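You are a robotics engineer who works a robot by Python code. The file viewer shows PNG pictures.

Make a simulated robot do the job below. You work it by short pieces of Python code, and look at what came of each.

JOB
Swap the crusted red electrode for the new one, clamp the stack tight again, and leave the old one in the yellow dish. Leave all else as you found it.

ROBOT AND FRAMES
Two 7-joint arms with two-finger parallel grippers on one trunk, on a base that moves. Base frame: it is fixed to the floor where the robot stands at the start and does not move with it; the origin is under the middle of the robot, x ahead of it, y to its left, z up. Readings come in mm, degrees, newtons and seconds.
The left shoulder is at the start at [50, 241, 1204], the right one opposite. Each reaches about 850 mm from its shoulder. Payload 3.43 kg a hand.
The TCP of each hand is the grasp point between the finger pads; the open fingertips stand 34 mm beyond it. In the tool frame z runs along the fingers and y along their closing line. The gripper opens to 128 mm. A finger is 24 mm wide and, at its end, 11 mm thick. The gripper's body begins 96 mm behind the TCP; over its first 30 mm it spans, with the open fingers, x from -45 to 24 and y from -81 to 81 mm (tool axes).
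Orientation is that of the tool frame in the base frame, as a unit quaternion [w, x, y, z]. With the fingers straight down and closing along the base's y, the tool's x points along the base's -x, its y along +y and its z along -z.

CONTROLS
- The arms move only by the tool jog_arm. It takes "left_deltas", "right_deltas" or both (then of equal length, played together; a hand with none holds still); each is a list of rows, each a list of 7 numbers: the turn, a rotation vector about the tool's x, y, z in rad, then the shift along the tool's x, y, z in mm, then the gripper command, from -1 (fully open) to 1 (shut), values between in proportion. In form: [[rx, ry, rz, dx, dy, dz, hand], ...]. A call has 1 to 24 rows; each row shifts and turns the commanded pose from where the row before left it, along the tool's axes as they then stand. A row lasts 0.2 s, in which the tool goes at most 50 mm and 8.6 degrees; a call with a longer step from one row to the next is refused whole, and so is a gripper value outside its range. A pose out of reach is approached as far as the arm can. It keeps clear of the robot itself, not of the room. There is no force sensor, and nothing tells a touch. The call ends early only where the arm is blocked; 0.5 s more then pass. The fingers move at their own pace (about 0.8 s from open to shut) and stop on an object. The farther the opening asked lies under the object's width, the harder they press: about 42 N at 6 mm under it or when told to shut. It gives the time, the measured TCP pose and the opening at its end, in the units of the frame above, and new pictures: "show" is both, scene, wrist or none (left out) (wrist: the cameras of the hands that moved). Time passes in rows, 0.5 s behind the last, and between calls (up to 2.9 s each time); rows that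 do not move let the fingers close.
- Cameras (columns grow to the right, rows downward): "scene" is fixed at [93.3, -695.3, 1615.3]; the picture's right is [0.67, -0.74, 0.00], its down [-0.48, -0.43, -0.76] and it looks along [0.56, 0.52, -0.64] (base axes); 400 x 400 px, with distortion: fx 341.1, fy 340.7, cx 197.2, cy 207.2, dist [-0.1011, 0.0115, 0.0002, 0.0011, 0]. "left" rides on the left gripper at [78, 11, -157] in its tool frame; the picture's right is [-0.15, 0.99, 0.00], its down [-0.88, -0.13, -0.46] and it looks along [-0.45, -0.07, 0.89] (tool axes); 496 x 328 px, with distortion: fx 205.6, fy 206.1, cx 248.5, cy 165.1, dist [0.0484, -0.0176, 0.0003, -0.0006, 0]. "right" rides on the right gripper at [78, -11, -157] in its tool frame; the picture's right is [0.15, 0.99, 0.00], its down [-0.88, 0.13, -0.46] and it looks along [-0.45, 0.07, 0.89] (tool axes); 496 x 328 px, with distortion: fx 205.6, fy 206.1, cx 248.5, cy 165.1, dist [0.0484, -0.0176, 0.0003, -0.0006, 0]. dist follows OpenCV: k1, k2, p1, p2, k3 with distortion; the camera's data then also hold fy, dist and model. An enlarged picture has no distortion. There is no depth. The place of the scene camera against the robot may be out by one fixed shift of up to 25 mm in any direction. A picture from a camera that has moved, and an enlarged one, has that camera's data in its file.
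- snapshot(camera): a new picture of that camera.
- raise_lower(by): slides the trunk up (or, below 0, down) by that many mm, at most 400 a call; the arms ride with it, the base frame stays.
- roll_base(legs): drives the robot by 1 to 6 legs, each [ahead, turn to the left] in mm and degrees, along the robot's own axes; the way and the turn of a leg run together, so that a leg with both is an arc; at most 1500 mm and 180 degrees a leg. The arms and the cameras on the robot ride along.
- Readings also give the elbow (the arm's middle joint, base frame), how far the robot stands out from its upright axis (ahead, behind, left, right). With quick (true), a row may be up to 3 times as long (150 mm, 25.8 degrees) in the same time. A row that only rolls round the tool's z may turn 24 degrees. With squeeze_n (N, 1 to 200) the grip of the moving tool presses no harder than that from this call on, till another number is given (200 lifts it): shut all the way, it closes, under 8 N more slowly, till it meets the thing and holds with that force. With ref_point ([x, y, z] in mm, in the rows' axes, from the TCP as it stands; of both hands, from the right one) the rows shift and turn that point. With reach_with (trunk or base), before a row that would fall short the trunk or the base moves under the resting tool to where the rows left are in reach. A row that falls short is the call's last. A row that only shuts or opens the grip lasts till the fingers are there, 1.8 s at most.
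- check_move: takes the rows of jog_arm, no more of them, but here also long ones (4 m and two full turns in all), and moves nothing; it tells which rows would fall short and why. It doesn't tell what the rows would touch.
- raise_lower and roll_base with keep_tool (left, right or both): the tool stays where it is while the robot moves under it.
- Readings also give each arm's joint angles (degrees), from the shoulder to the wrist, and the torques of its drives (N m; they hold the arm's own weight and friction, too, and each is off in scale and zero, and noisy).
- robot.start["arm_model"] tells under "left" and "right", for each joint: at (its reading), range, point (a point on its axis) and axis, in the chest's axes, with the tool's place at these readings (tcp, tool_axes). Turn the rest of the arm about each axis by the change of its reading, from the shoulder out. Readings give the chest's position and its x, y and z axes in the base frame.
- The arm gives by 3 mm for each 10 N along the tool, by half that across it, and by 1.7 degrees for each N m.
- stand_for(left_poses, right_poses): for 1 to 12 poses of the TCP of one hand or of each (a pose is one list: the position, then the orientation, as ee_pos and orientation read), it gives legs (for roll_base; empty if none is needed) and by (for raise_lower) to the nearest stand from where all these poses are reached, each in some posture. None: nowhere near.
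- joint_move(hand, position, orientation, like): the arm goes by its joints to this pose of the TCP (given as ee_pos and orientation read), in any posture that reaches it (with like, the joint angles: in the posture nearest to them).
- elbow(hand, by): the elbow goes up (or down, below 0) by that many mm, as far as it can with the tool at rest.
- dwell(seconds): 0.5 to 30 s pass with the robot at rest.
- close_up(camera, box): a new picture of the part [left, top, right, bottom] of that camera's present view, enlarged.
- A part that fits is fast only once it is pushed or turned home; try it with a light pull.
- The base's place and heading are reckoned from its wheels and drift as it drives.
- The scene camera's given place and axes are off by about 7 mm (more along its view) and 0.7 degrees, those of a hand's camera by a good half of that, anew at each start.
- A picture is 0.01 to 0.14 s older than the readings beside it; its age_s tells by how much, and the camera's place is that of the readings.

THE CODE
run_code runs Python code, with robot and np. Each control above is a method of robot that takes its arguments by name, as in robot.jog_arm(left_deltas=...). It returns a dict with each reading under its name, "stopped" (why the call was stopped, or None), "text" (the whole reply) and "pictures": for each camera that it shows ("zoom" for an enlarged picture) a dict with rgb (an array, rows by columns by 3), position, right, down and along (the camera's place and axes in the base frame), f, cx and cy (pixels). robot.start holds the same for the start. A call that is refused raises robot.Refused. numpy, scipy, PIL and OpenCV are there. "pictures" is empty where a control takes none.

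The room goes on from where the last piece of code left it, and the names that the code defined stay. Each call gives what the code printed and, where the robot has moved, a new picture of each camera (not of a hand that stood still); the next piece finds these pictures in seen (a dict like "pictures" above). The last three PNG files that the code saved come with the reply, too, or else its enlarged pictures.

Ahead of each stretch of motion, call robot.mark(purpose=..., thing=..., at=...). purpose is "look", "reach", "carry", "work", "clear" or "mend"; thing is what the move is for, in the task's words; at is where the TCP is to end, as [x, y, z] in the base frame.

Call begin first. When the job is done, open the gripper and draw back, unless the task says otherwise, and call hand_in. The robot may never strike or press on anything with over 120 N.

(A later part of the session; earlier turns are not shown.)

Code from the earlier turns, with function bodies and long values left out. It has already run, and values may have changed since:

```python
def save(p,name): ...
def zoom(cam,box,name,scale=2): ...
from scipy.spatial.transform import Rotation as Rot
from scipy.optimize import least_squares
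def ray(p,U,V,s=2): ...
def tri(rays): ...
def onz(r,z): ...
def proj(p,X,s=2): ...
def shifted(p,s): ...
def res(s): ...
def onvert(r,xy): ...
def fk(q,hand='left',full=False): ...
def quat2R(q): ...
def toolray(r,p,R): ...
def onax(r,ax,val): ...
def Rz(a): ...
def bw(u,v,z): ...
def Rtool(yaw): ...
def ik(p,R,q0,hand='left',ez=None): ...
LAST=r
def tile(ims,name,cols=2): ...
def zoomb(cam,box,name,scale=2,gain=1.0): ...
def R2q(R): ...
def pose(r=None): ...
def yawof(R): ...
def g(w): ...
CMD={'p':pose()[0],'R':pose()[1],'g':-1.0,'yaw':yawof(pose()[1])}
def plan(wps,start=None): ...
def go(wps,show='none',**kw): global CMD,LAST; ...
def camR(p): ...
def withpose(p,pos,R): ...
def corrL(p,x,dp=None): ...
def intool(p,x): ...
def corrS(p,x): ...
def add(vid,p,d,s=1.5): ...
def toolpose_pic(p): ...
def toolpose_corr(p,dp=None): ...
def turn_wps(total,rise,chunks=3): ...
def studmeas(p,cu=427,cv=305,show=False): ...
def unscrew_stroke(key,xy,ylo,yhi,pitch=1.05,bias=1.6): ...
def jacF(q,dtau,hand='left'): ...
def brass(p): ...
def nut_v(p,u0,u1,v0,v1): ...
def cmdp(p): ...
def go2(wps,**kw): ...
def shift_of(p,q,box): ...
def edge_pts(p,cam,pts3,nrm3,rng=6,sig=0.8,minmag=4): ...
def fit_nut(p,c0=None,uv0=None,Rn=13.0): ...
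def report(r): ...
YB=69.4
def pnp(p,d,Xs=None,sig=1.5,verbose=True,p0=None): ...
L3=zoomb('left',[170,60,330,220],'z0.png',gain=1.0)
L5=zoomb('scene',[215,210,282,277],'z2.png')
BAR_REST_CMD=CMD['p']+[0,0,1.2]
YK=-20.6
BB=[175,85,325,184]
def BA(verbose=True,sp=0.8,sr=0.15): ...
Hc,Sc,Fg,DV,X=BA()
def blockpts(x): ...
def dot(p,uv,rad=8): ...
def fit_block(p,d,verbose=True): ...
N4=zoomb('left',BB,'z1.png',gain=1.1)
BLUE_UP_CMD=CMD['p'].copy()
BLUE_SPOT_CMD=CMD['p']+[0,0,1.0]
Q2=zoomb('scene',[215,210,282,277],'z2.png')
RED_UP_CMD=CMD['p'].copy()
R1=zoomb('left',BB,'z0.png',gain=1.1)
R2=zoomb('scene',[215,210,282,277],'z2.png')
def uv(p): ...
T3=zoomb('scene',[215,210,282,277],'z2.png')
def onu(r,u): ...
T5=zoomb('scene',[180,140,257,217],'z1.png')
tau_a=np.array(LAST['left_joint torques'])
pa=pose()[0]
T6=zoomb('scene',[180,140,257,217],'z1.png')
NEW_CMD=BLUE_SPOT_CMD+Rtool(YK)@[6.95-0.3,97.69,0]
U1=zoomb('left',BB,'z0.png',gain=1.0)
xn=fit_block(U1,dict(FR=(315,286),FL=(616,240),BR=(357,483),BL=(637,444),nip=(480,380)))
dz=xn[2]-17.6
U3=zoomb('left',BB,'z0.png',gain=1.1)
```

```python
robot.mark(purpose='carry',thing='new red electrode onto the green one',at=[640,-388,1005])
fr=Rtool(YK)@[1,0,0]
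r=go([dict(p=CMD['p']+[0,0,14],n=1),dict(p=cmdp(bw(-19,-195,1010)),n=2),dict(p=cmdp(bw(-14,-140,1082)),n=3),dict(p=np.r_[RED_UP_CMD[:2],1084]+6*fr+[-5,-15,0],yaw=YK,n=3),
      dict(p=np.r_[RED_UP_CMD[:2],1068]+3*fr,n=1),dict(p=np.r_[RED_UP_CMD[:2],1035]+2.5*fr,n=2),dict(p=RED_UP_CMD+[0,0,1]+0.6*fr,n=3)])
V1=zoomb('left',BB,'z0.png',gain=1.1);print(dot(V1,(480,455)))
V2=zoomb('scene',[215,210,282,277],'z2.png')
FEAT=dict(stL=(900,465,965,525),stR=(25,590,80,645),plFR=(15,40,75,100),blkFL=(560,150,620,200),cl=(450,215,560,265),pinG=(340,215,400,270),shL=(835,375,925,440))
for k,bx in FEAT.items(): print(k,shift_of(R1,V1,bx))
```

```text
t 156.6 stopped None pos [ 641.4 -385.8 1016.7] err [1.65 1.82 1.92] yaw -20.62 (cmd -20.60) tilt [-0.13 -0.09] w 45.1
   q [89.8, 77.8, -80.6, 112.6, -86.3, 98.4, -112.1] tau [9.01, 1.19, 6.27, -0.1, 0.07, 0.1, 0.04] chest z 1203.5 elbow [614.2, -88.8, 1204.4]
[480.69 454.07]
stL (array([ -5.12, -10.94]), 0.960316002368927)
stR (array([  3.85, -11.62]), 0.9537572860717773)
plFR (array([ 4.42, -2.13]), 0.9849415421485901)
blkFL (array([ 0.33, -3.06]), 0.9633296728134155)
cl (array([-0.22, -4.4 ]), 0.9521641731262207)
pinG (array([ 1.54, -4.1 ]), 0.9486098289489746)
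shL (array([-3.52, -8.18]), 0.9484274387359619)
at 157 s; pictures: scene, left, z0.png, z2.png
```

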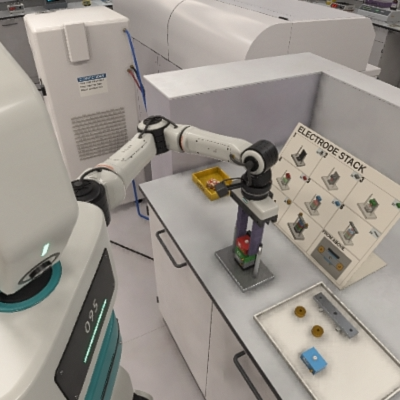

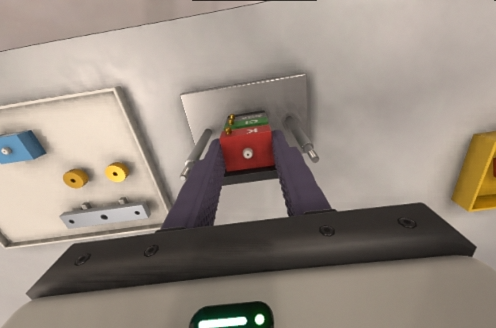

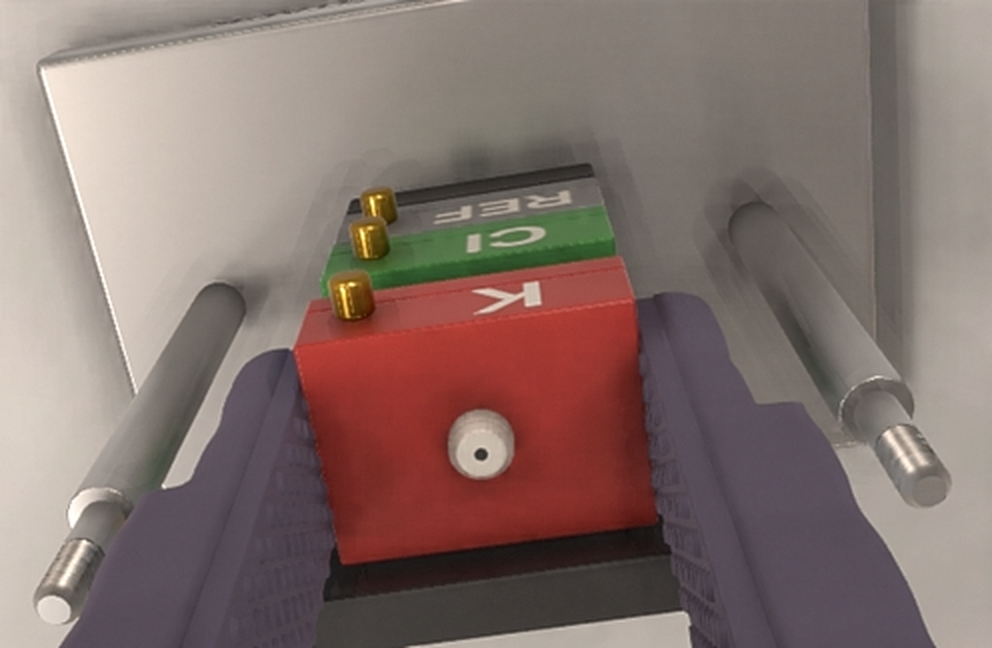

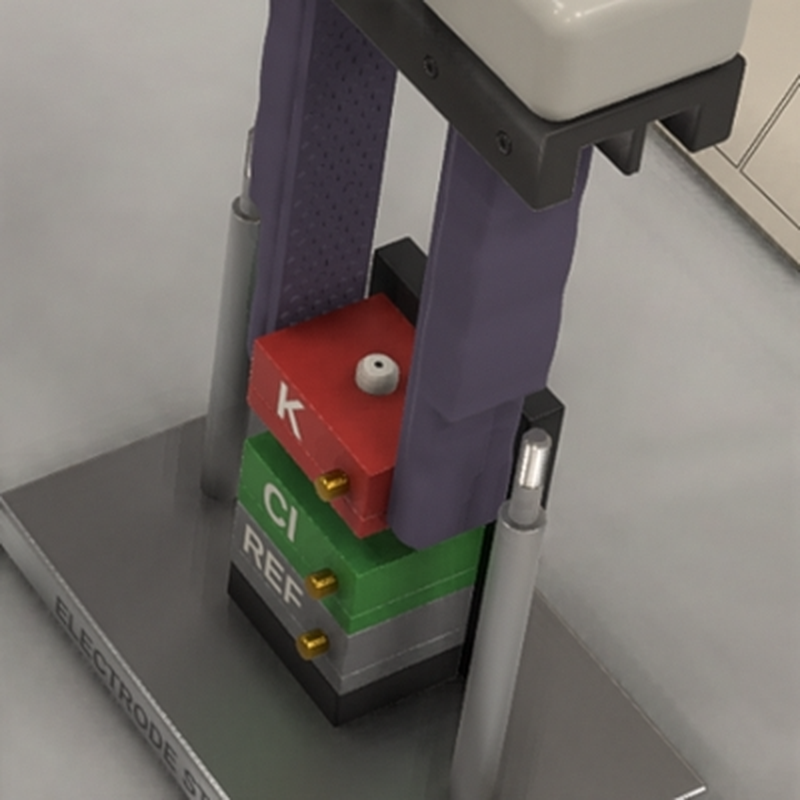

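```python
def rel_pose(ref,cur,feats,p_ref,yaw):
    """feats: name->(box, world z). Returns the shift of the tool (tool axes) from ref to cur"""
    cam=intool(ref,Hc);cam2=intool(cur,Hc);data=[]
    for k,(bx,z) in feats.items():
        c=np.array([(bx[0]+bx[2])/2,(bx[1]+bx[3])/2]);s,sc=shift_of(ref,cur,bx)
        if sc>0.85: data.append((onax(ray(cam,*c),2,p_ref[2]-z),c+s))
    def f(x):
        R=Rot.from_rotvec(np.radians(x[3:])).as_matrix()
        return np.r_[np.concatenate([(proj(cam2,R.T@(P-x[:3]))-q)/0.5 for P,q in data]),x[3:]/0.25]
    s=least_squares(f,np.zeros(6));print('shift',s.x,'rms',np.sqrt(np.mean(s.fun**2))*0.5,len(data));return s.x
FE=dict(stL=((900,465,965,525),1028),stR=((25,590,80,645),1028),plFR=((15,40,75,100),914.5),blkFL=((560,150,620,200),920),cl=((450,215,560,265),958),pinG=((340,215,400,270),958),shL=((835,375,925,440),1006))
x=rel_pose(R1,V1,FE,[0,0,1014.8],YK)
Rx=Rot.from_rotvec(np.radians(x[3:])).as_matrix()
bo=fit_block(R1,dict(FR=(297,353),FL=(636,303),BR=(343,568),BL=(657,528),nip=(482,457)))
bn=fit_block(V1,dict(FR=(296,349),FL=(635,299),BR=(341,564),BL=(656,523),nip=(481,454)))
print('block bottom now minus old block bottom at lift',x[:3]+Rx@(bn[:3]+[0,0,19.5])-(bo[:3]+[0,0,19.5]))
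cs=corrS(T3,Sc)
dg=dot(T3,(366,464),5);do=dot(Q2,(375,401),5);dn=dot(V2,(379,364),5);dr=dot(R2,(380,374),5);db=dot(L5,(386,337),5)
print(dg,do,db,dr,dn)
for z,d in [(972.3,dg),(992,do),(1011.6,db),(1000.9,dr),(1000.9-x[2],dn)]: print(z,uv(onz(ray(cs,*d),z)))
```

```text
shift [-0.36 -0.   -2.02  0.09  0.21  0.04] rms 0.2548224844841017 7
block in tool [ 0.18  0.09 17.49  0.35] res [-1.1 -1.1 -0.6  1.1  0.6 -0.1  0.3 -0.4  0.4  0.2] nip [482.11 457.65]
block in tool [ 0.68 -0.02 17.71  0.36] res [-1.5 -1.  -0.9  1.1  1.2  0.2  0.1  0.7  0.5 -0.4] nip [480.69 454.07]
block bottom now minus old block bottom at lift [ 0.26 -0.17 -1.8 ]
[366.73 461.57] [375.7 398.2] [385.4  336.11] [380.62 371.51] [378.64 361.53]
972.3 [  3.25  -0.2  972.3 ]
992 [  3.33   0.09 992.  ]
1011.6 [   3.05   -0.37 1011.6 ]
1000.9 [   3.09   -0.49 1000.9 ]
1002.920670621192 [   3.1     0.66 1002.92]
at 157 s; pictures: none, as the robot has not moved
```

```python
tau_a=np.array(LAST['left_joint torques'])
c=CMD['R']@[-0.3,-0.2,0]
r=go([dict(p=CMD['p']+c+[0,0,-4],n=1),dict(p=CMD['p']+c+[0,0,-12.0],n=4)])
print('force',jacF(LAST['left_joint angles'],np.array(LAST['left_joint torques'])-tau_a))
V3=zoomb('left',BB,'z0.png',gain=1.1);print(dot(V3,(480,455)))
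V4=zoomb('scene',[215,210,282,277],'z2.png');print('dot in scene',dot(V4,(375,399),5),'old seated',do)
```

```text
t 158.0 stopped None pos [ 641.4 -387.3 1004.4] err [1.44 0.61 1.62] yaw -20.62 (cmd -20.60) tilt [-0.13 -0.09] w 45.1
   q [88.4, 78.1, -81.2, 112.8, -87.4, 96.7, -112.3] tau [9.71, -0.03, 6.08, -0.12, 0.09, 0.24, 0.12] chest z 1203.6 elbow [614.2, -87.8, 1206.4]
force [ 1.17 -1.6   0.07]
[480.67 454.06]
dot in scene [374.75 395.59] old seated [375.7 398.2]
at 158 s; pictures: scene, left, z0.png, z2.png
```

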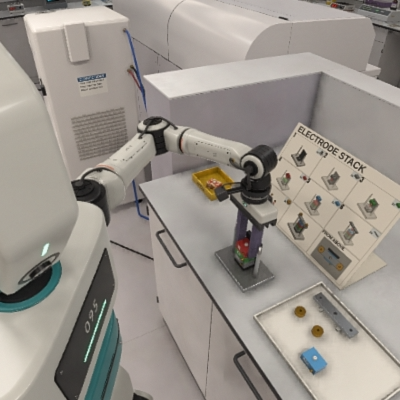

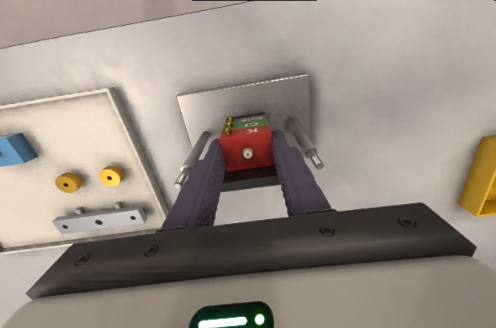

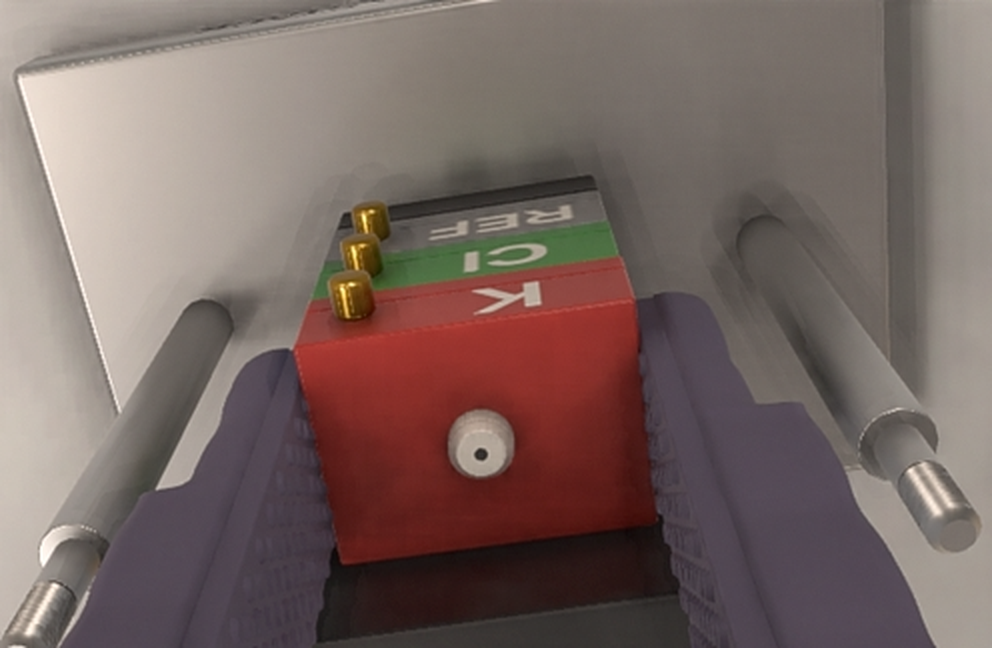

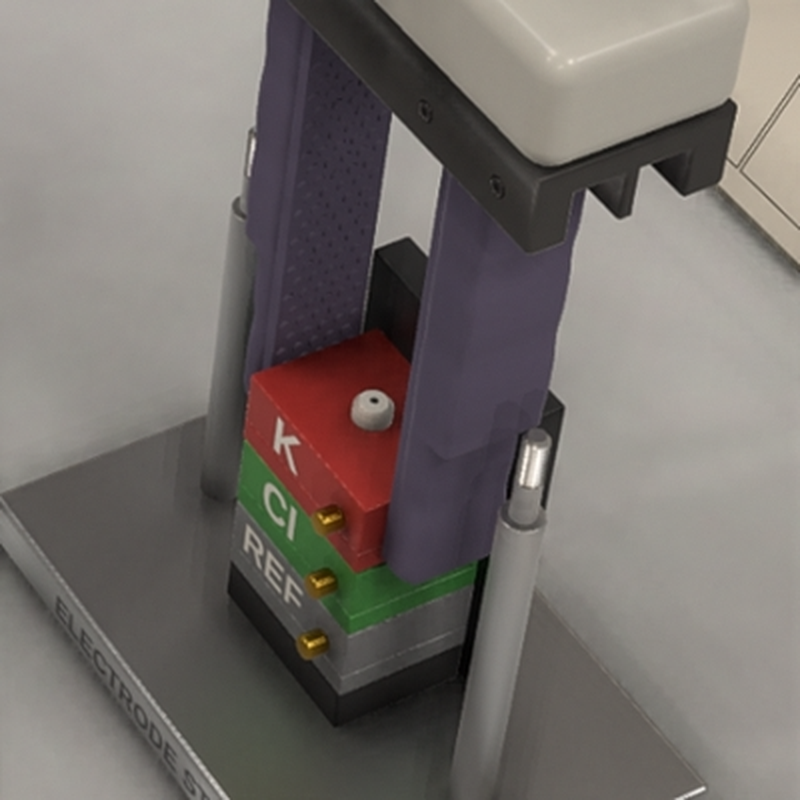

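```python
tau_a=np.array(LAST['left_joint torques'])
r=go([dict(p=CMD['p']+CMD['R']@[-0.2,-0.2,3.0],n=2,hold=1)])
print('force',jacF(LAST['left_joint angles'],np.array(LAST['left_joint torques'])-tau_a))
V5=zoomb('left',BB,'z0.png',gain=1.1);print(dot(V5,(480,455)))
V6=zoomb('scene',[215,210,282,277],'z2.png');print('dot in scene',dot(V6,(375,399),5),'old seated',do, 'pin',shift_of(Q2,V6,(318,510,346,536)),'green pin',shift_of(Q2,V6,(302,565,342,602)))
```

```text
t 158.7 stopped None pos [ 641.4 -387.4 1004.2] err [1.32 0.77 4.42] yaw -20.62 (cmd -20.60) tilt [-0.02 -0.11] w 45.1
   q [88.2, 78.1, -81.2, 112.9, -87.6, 96.6, -112.2] tau [6.79, -0.11, 4.71, -0.12, 0.06, 0.02, 0.04] chest z 1204.6 elbow [614.2, -87.8, 1206.4]
force [ 0.74 -0.16 -7.27]
[480.69 454.1 ]
dot in scene [376.35 394.35] old seated [375.7 398.2] pin (array([-1.39, -0.48]), 0.9471719861030579) green pin (array([-0.54, -0.51]), 0.9565672278404236)
at 159 s; pictures: scene, z0.png, z2.png
```

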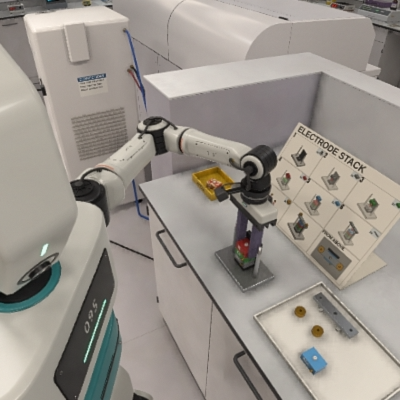

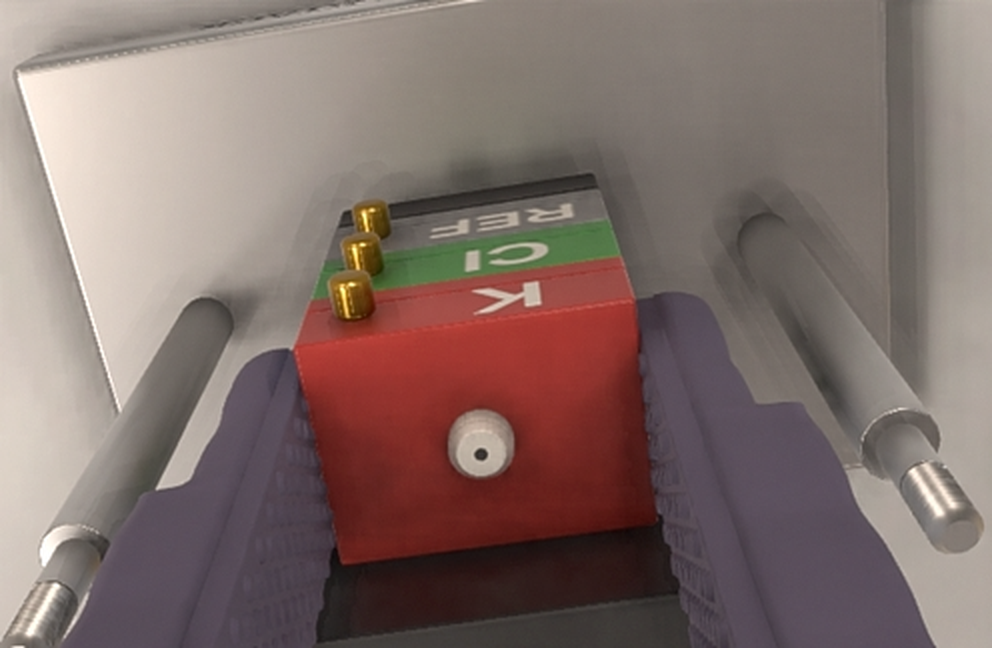

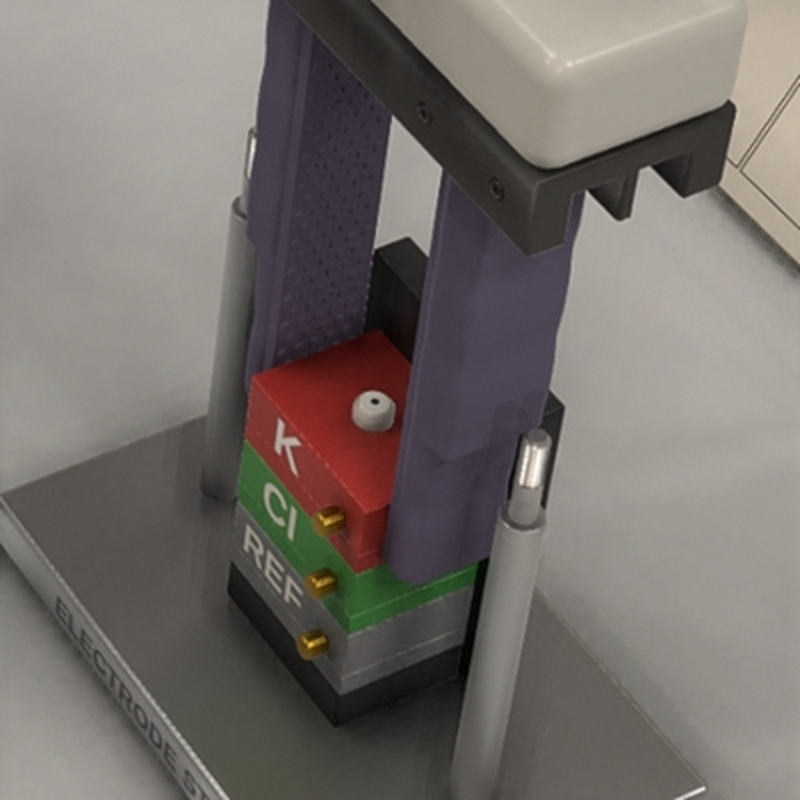

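```python
robot.mark(purpose='clear',thing='new red electrode',at=[640,-388,1080])
NEWRED_SEAT_CMD=CMD['p']+[0,0,2.7]
r=go([dict(p=NEWRED_SEAT_CMD,n=1),dict(g=g(53),n=1,hold=1),dict(p=NEWRED_SEAT_CMD+[0,0,28],n=2)])
W1=zoomb('left',BB,'z1.png',gain=1.1);W2=zoomb('scene',[215,210,282,277],'z2.png')
robot.mark(purpose='reach',thing='blue Na electrode',at=[518,-666,941])
r=go([dict(p=np.r_[CMD['p'][:2],1080],n=2),dict(p=cmdp(bw(-6,-100,1086)),n=3),dict(p=cmdp(bw(-13,-240,1050)),n=3,g=g(56)),dict(p=np.r_[BLUE_SPOT_CMD[:2]+[2,6],1000],n=2),dict(p=np.r_[BLUE_SPOT_CMD[:2],966],n=2)])
W3=zoomb('left',BB,'z0.png',gain=1.0)
```

```text
t 160.6 stopped None pos [ 640.  -387.9 1032.4] err [-0.08  0.27  1.92] yaw -20.62 (cmd -20.60) tilt [-0.02 -0.11] w 53.2
   q [90.7, 77.3, -78.7, 112.1, -85.3, 100.9, -111.8] tau [9.11, -0.34, 6.22, -0.27, 0.07, 0.25, 0.05] chest z 1204.2 elbow [612.6, -93.3, 1207.6]
t 164.0 stopped None pos [ 519.5 -665.7  967.1] err [0.98 1.25 1.1 ] yaw -20.51 (cmd -20.60) tilt [0.04 0.23] w 56.2
   q [88.4, 23.3, -86.9, 75.6, -92.0, 92.3, -94.8] tau [17.62, -0.11, 6.29, 0.53, 0.13, 0.32, 0.16] chest z 1200.6 elbow [581.0, -371.6, 1194.3]
at 164 s; pictures: scene, left, z1.png, z2.png, z0.png
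```

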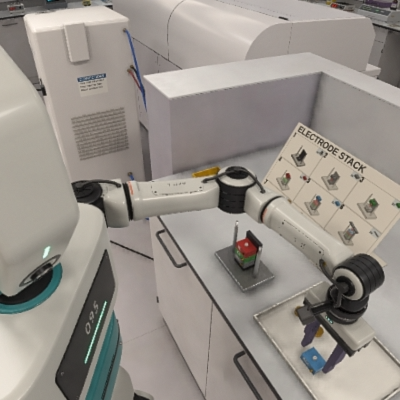

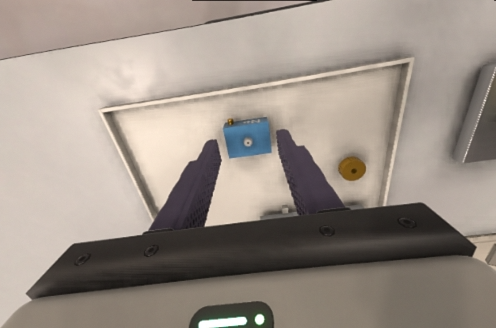

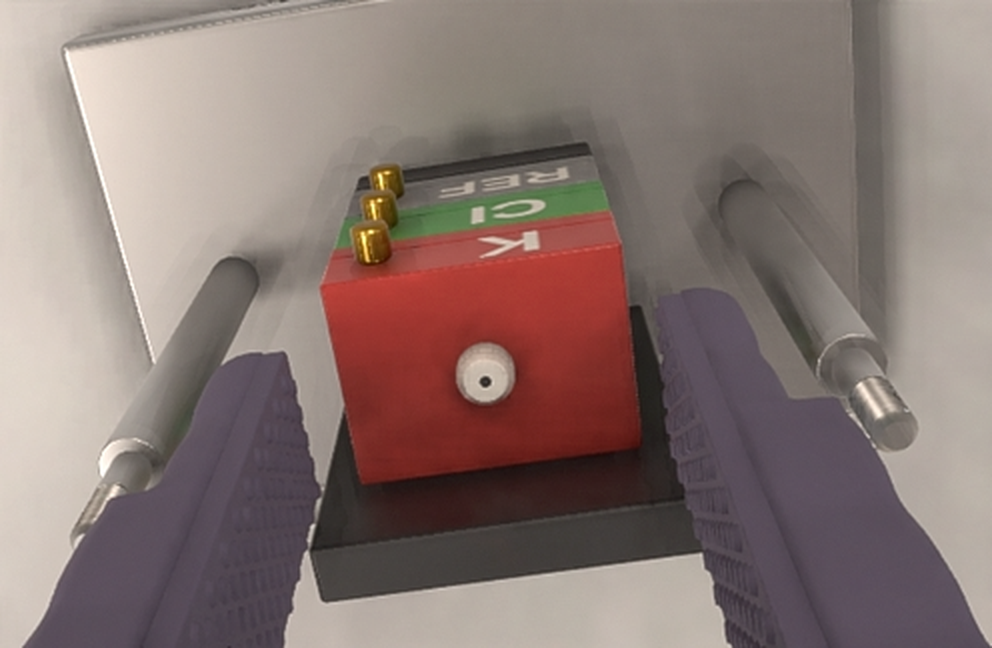

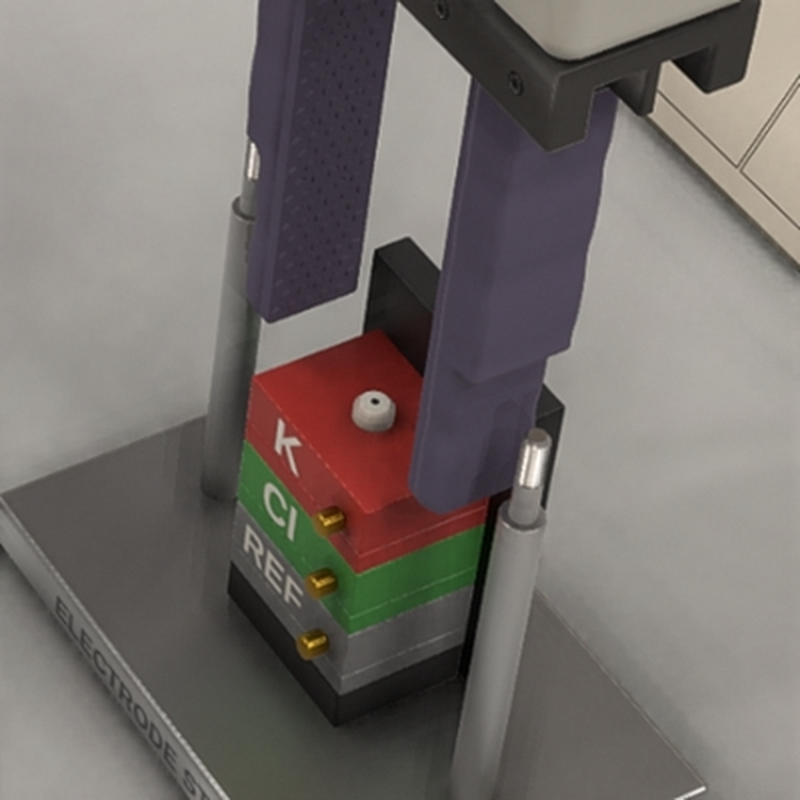

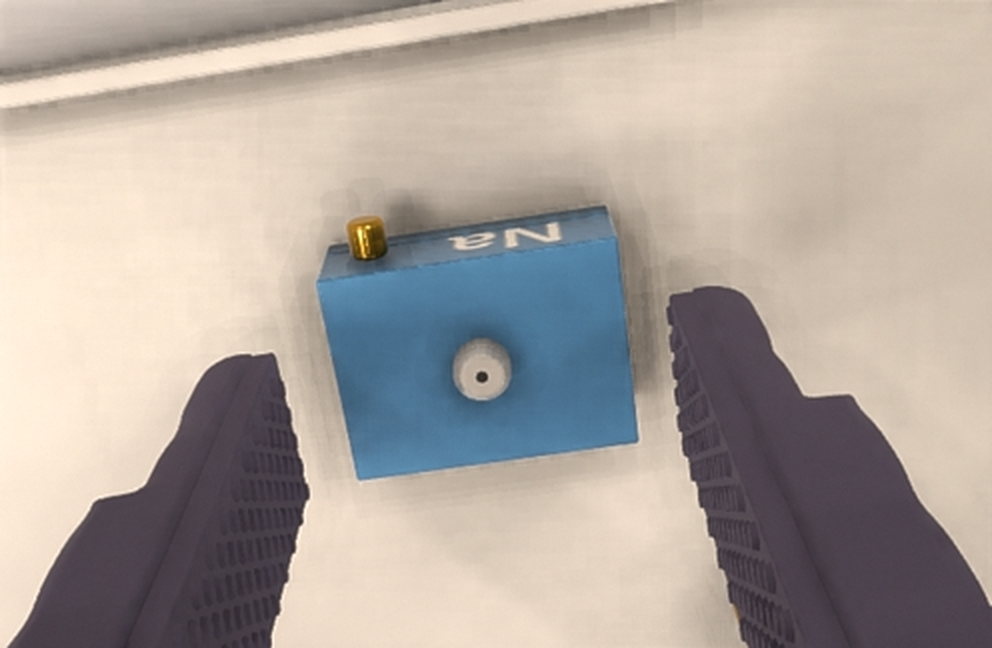

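```python
xb=fit_block(W3,dict(FR=(317,283),FL=(616,237),BR=(359,480),BL=(638,441),nip=(482,377)))
dz=xb[2]-17.5;assert 24<dz<30
r=go([dict(p=CMD['p']+CMD['R']@[xb[0]-0.55,xb[1]+0.05,dz],n=3),dict(g=1.0,n=1,hold=1)])
W4=zoomb('left',BB,'z1.png',gain=1.1);dd=dot(W4,(480,455));print(dd)
assert np.linalg.norm(dd-[481,455])<8 and 44<LAST['left_width']<46.5
robot.mark(purpose='carry',thing='blue Na electrode onto the new red one',at=[640,-388,1024])
T_=np.r_[NEWRED_SEAT_CMD[:2]+(Rtool(YK)@[0,0.35,0])[:2],BLUE_UP_CMD[2]+0.5]
r=go([dict(p=CMD['p']+[0,0,14],n=1),dict(p=cmdp(bw(-15,-280,1005)),n=2),dict(p=cmdp(bw(-12,-160,1082)),n=3),dict(p=np.r_[T_[:2],1085]+6*fr+[-5,-15,0],yaw=YK,n=3),
      dict(p=np.r_[T_[:2],1070]+3*fr,n=1),dict(p=np.r_[T_[:2],1046]+2.0*fr,n=2),dict(p=T_+0.3*fr,n=3)])
W5=zoomb('left',BB,'z0.png',gain=1.1);print(dot(W5,(480,455)))
W6=zoomb('scene',[215,210,282,277],'z2.png')
FE2=dict(stL=((855,385,920,445),1028),stR=((60,495,120,555),1028),plFR=((40,20,100,80),914.5),blkFL=((555,125,610,170),920),cl=((450,185,555,222),958),pinG=((345,155,405,225),950),shL=((800,315,885,385),1006))
x=rel_pose(N4,W5,FE2,[0,0,1033],YK)
```

```text
block in tool [ 1.25  0.11 44.83 -0.07] res [-0.7  0.1 -0.2  1.   0.1  0.3  0.3  0.3  0.2 -0.7] nip [481.66 376.71]
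t 166.1 stopped None pos [ 519.2 -666.8  939. ] err [ 1.29 -0.25  0.33] yaw -20.51 (cmd -20.60) tilt [0.04 0.23] w 45.1
   q [85.9, 23.3, -88.1, 75.3, -93.7, 89.6, -94.8] tau [17.4, -0.02, 6.24, 0.67, 0.09, 0.25, 0.07] chest z 1200.6 elbow [581.6, -372.4, 1179.5]
[481.  453.5]
t 169.4 stopped None pos [ 641.3 -386.9 1033.4] err [1.38 0.83 1.4 ] yaw -20.51 (cmd -20.60) tilt [0.13 0.09] w 45.1
   q [89.9, 77.4, -77.8, 112.2, -85.5, 101.2, -111.7] tau [9.06, 0.28, 6.14, -0.16, 0.04, 0.14, 0.04] chest z 1205.0 elbow [614.0, -94.7, 1208.2]
[480.88 453.57]
shift [ 0.84  0.56 -0.42 -0.06 -0.07 -0.11] rms 0.2997903734251425 7
at 169 s; pictures: scene, left, z1.png, z0.png, z2.png
```

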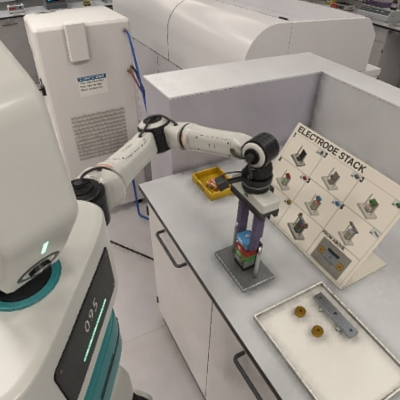

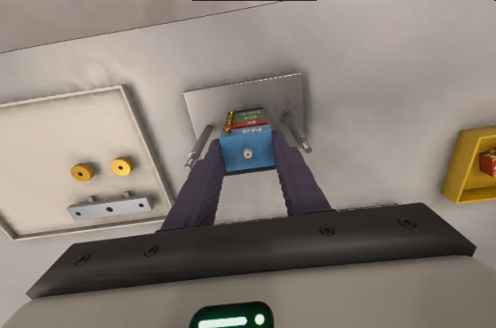

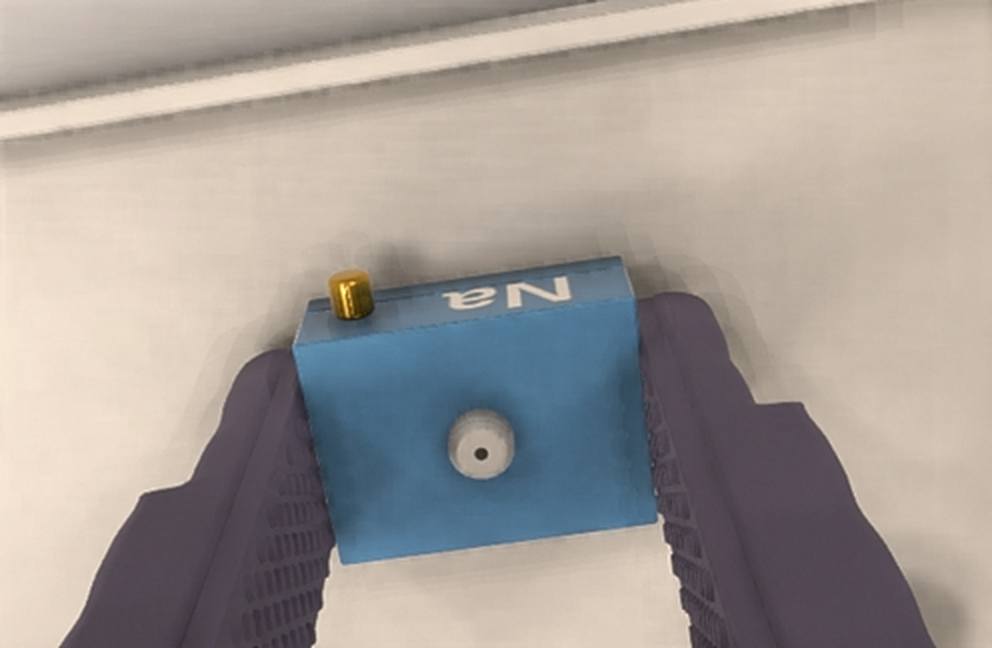

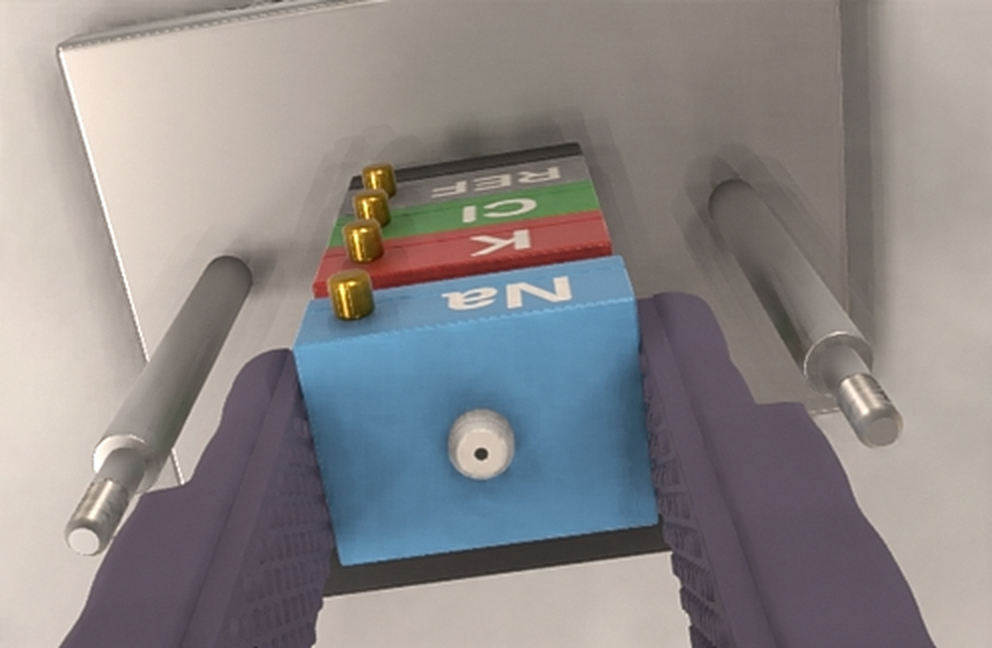

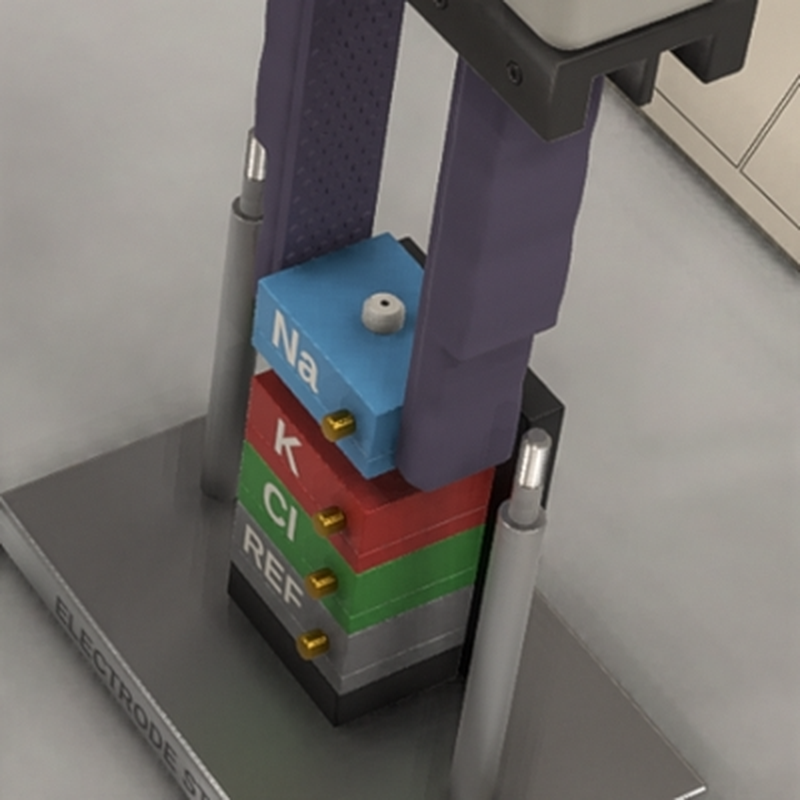

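```python
tau_a=np.array(LAST['left_joint torques'])
c=CMD['R']@[-0.9,-0.75,0]
r=go([dict(p=CMD['p']+c+[0,0,-2],n=1),dict(p=CMD['p']+c+[0,0,-12.0],n=5,hold=1)])
print('force',jacF(LAST['left_joint angles'],np.array(LAST['left_joint torques'])-tau_a))
W7=zoomb('left',BB,'z0.png',gain=1.1);print(dot(W7,(480,455)))
W8=zoomb('scene',[215,210,282,277],'z2.png')
print('nipple',shift_of(L5,W8,(358,320,410,372)),'pin',shift_of(L5,W8,(322,440,360,478)),'Na',shift_of(L5,W8,(262,345,325,425)))
```

```text
t 170.9 stopped None pos [ 642.7 -387.8 1023.8] err [2.2  0.95 3.8 ] yaw -20.51 (cmd -20.60) tilt [0.13 0.09] w 45.1
   q [88.6, 77.3, -78.3, 112.2, -86.5, 99.7, -111.8] tau [7.45, 0.9, 5.04, 0.02, 0.06, 0.09, 0.11] chest z 1205.1 elbow [616.3, -94.8, 1208.1]
force [-0.87  0.71 -3.74]
[480.89 453.54]
nipple (array([1.69, 0.67]), 0.9185404777526855) pin (array([2.19, 0.86]), 0.8607459664344788) Na (array([2.09, 0.93]), 0.761063277721405)
at 171 s; pictures: scene, left, z0.png, z2.png
```

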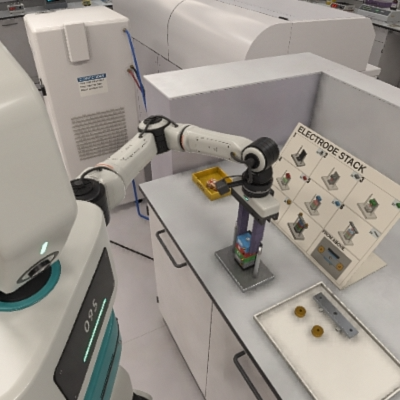

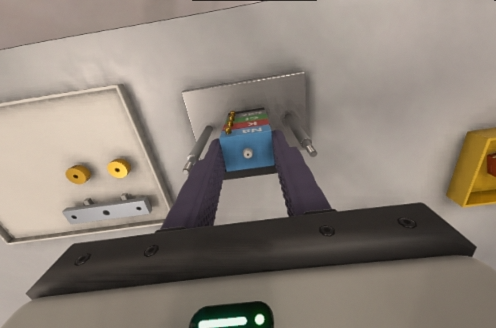

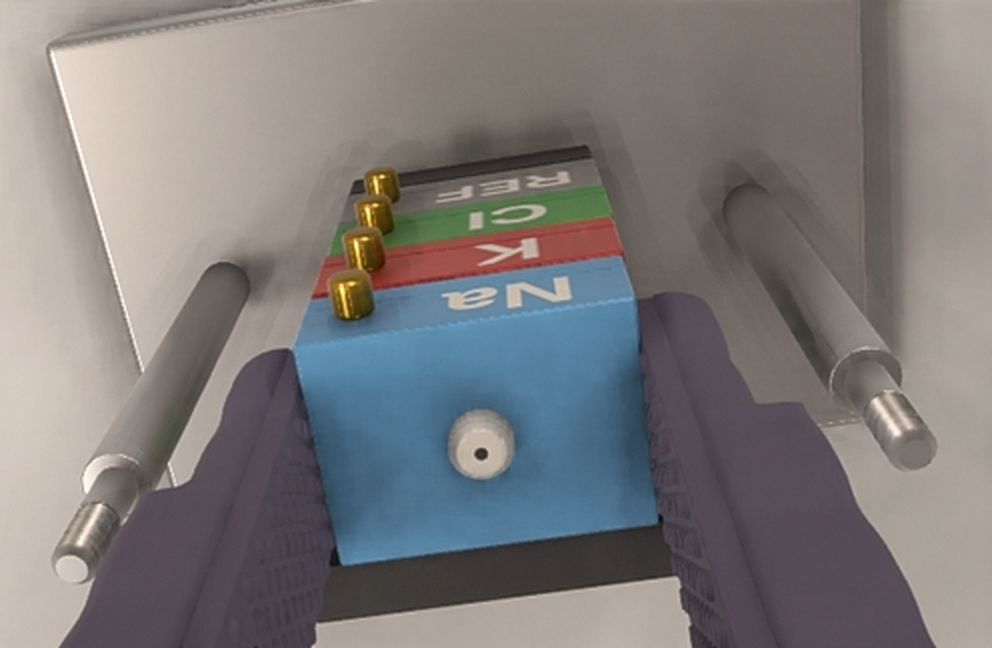

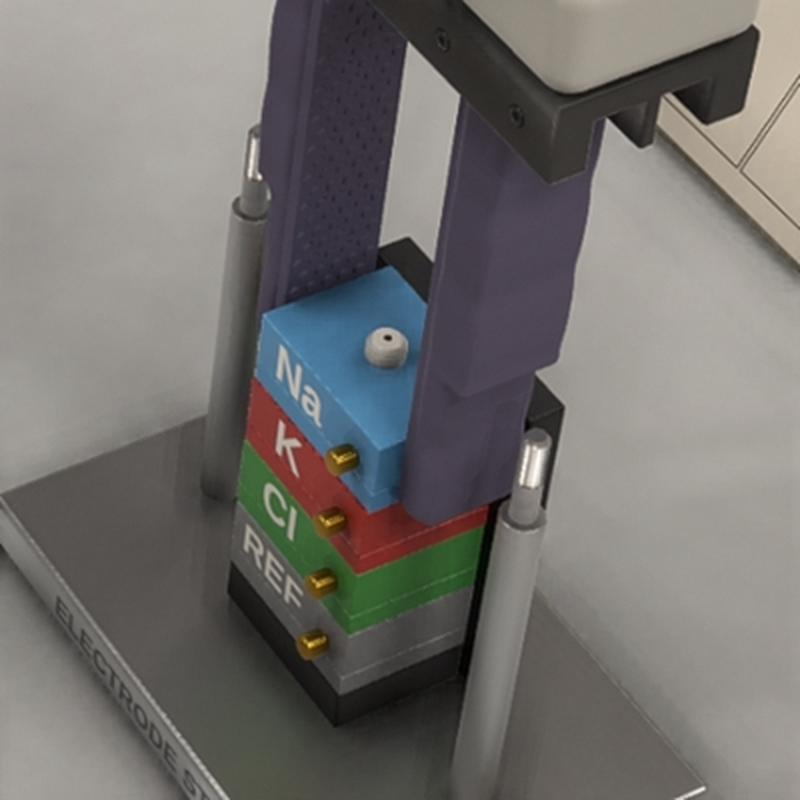

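```python
robot.mark(purpose='clear',thing='blue Na electrode',at=[640,-388,1075])
s_=CMD['p']+[0,0,2.2]+CMD['R']@[0.15,0.3,0]
r=go([dict(p=s_,n=1),dict(g=g(53),n=1,hold=1),dict(p=s_+[0,0,24],n=2),dict(p=np.r_[s_[:2],1072],n=1)])
X1=zoomb('left',BB,'z1.png',gain=1.1)
robot.mark(purpose='reach',thing='clamp bar',at=[657,-649,947])
r=go([dict(p=cmdp(bw(10,-22,1088)),yaw=YK+8,n=1),dict(p=cmdp(bw(55,-130,1078)),yaw=YK+41,n=4,g=g(46)),dict(p=cmdp(bw(100,-225,1015)),yaw=YK+74,n=4,g=g(40)),dict(p=BAR_REST_CMD+[0,0,32],yaw=YB,n=2),dict(p=BAR_REST_CMD+[0,0,16],n=1)])
BRB=[170,60,330,220]
X2=zoomb('left',BRB,'z0.png',gain=1.0);X3=zoomb('scene',[215,210,282,277],'z2.png')
print('nipple',shift_of(L5,X3,(358,320,410,372)),'pin',shift_of(L5,X3,(322,440,360,478)))
```

```text
t 173.0 stopped None pos [ 641.1 -387.4 1074.1] err [0.64 1.02 2.1 ] yaw -20.39 (cmd -20.60) tilt [0. 0.] w 53.0
   q [93.2, 75.3, -74.1, 109.8, -82.7, 107.6, -111.2] tau [9.8, -0.78, 6.07, -0.25, 0.09, 0.3, 0.03] chest z 1205.0 elbow [619.3, -103.1, 1217.6]
t 175.8 stopped None pos [ 658.3 -650.6  963. ] err [ 2.23 -0.57  2.3 ] yaw 69.48 (cmd 69.40) tilt [-0.04  0.25] w 40.1
   q [88.6, 26.7, -87.4, 54.0, -92.2, 91.1, -29.6] tau [18.19, 1.21, 5.35, 0.91, -0.03, 0.12, 0.13] chest z 1201.8 elbow [590.4, -355.7, 1196.1]
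nipple (array([3.09, 0.54]), 0.9682025909423828) pin (array([3.33, 0.08]), 0.9060026407241821)
at 176 s; pictures: scene, left, z1.png, z0.png, z2.png
```

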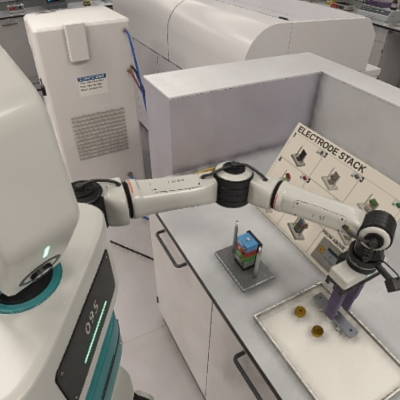

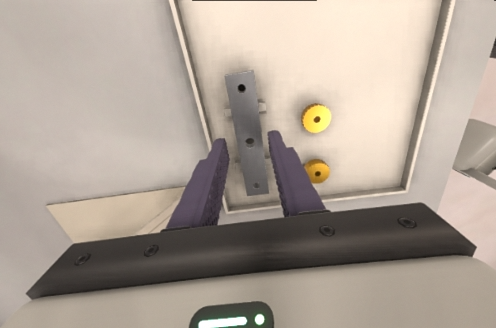

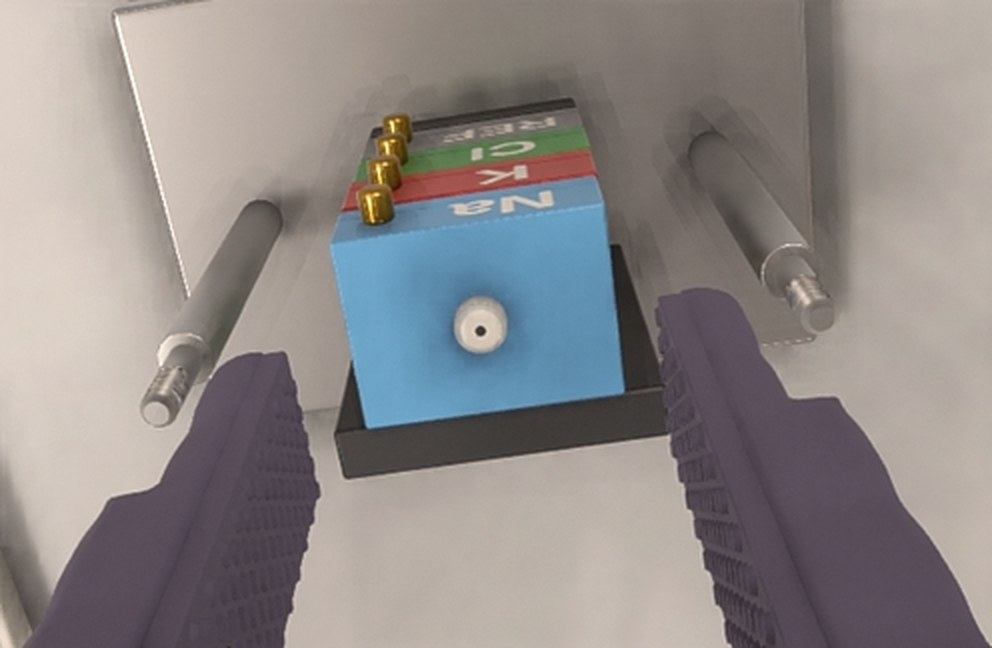

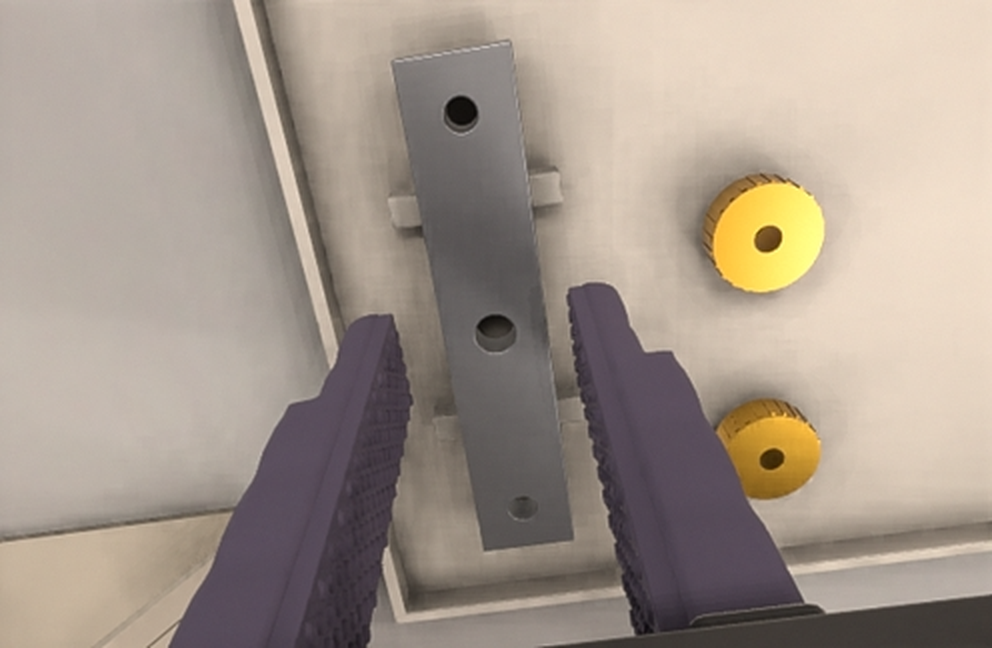

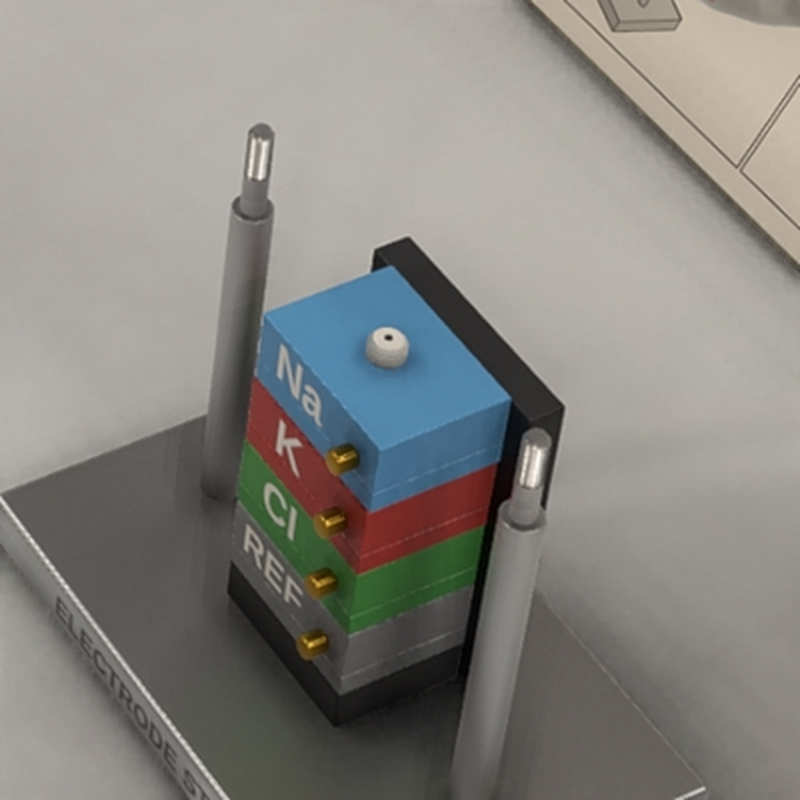

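```python
def fit_bar(p,d):
    cam=intool(p,Hc);loc=dict(a=[64.65,12.45,0],b=[64.65,-12.45,0],c=[-64.65,12.45,0],d=[-64.65,-12.45,0],h=[0,0,0])
    def f(x):
        R=Rot.from_euler('zy',x[3:5],degrees=True).as_matrix()
        return np.r_[np.concatenate([proj(cam,x[:3]+R@loc[k])-uv for k,uv in d.items()]),x[4]/0.3]
    s=least_squares(f,np.r_[0,0,30,0,0.]);print('bar in tool',s.x,'res',np.round(s.fun,1));return s.x
b0=fit_bar(L3,dict(a=(500,51),b=(373,73),c=(570,577),d=(477,588),h=(487,361)))
b1=fit_bar(X2,dict(a=(510,41),b=(392,60),c=(573,540),d=(483,550),h=(495,333)))
d=b1[:3]-b0[:3];print(d);assert 13<d[2]<19
r=go([dict(p=CMD['p']+CMD['R']@d,n=2,g=g(36)),dict(g=1.0,n=1,hold=1)])
X4=zoomb('left',BRB,'z0.png',gain=1.0)
for bx in [(355,35,530,170),(460,330,515,395),(460,510,580,600)]: print(shift_of(L3,X4,bx))
```

```text
bar in tool [-0.46 -0.29 26.36 -0.02  0.12] res [-1.1  0.3  1.2 -0.9  0.  -0.1  0.4  0.2 -0.5  0.6  0.4]
bar in tool [ 0.34  1.87 41.72  0.2   0.16] res [-1.  -0.2  1.2 -0.3 -1.2 -0.1  1.3  0.6 -0.2  0.   0.5]
[ 0.8   2.15 15.36]
t 177.3 stopped None pos [ 654.7 -648.5  946.9] err [0.93 1.52 1.56] yaw 69.64 (cmd 69.40) tilt [-0.04  0.25] w 25.5
   q [87.1, 27.0, -87.7, 55.0, -92.7, 89.5, -28.9] tau [18.54, 1.16, 5.14, 0.49, 0.11, 0.2, 0.08] chest z 1201.8 elbow [591.3, -356.3, 1187.8]
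(array([ 0.94, -0.01]), 0.9871175289154053)
(array([0.03, 0.18]), 0.9933449029922485)
(array([-0.13,  0.  ]), 0.988336443901062)
at 177 s; pictures: scene, left, z0.png
```

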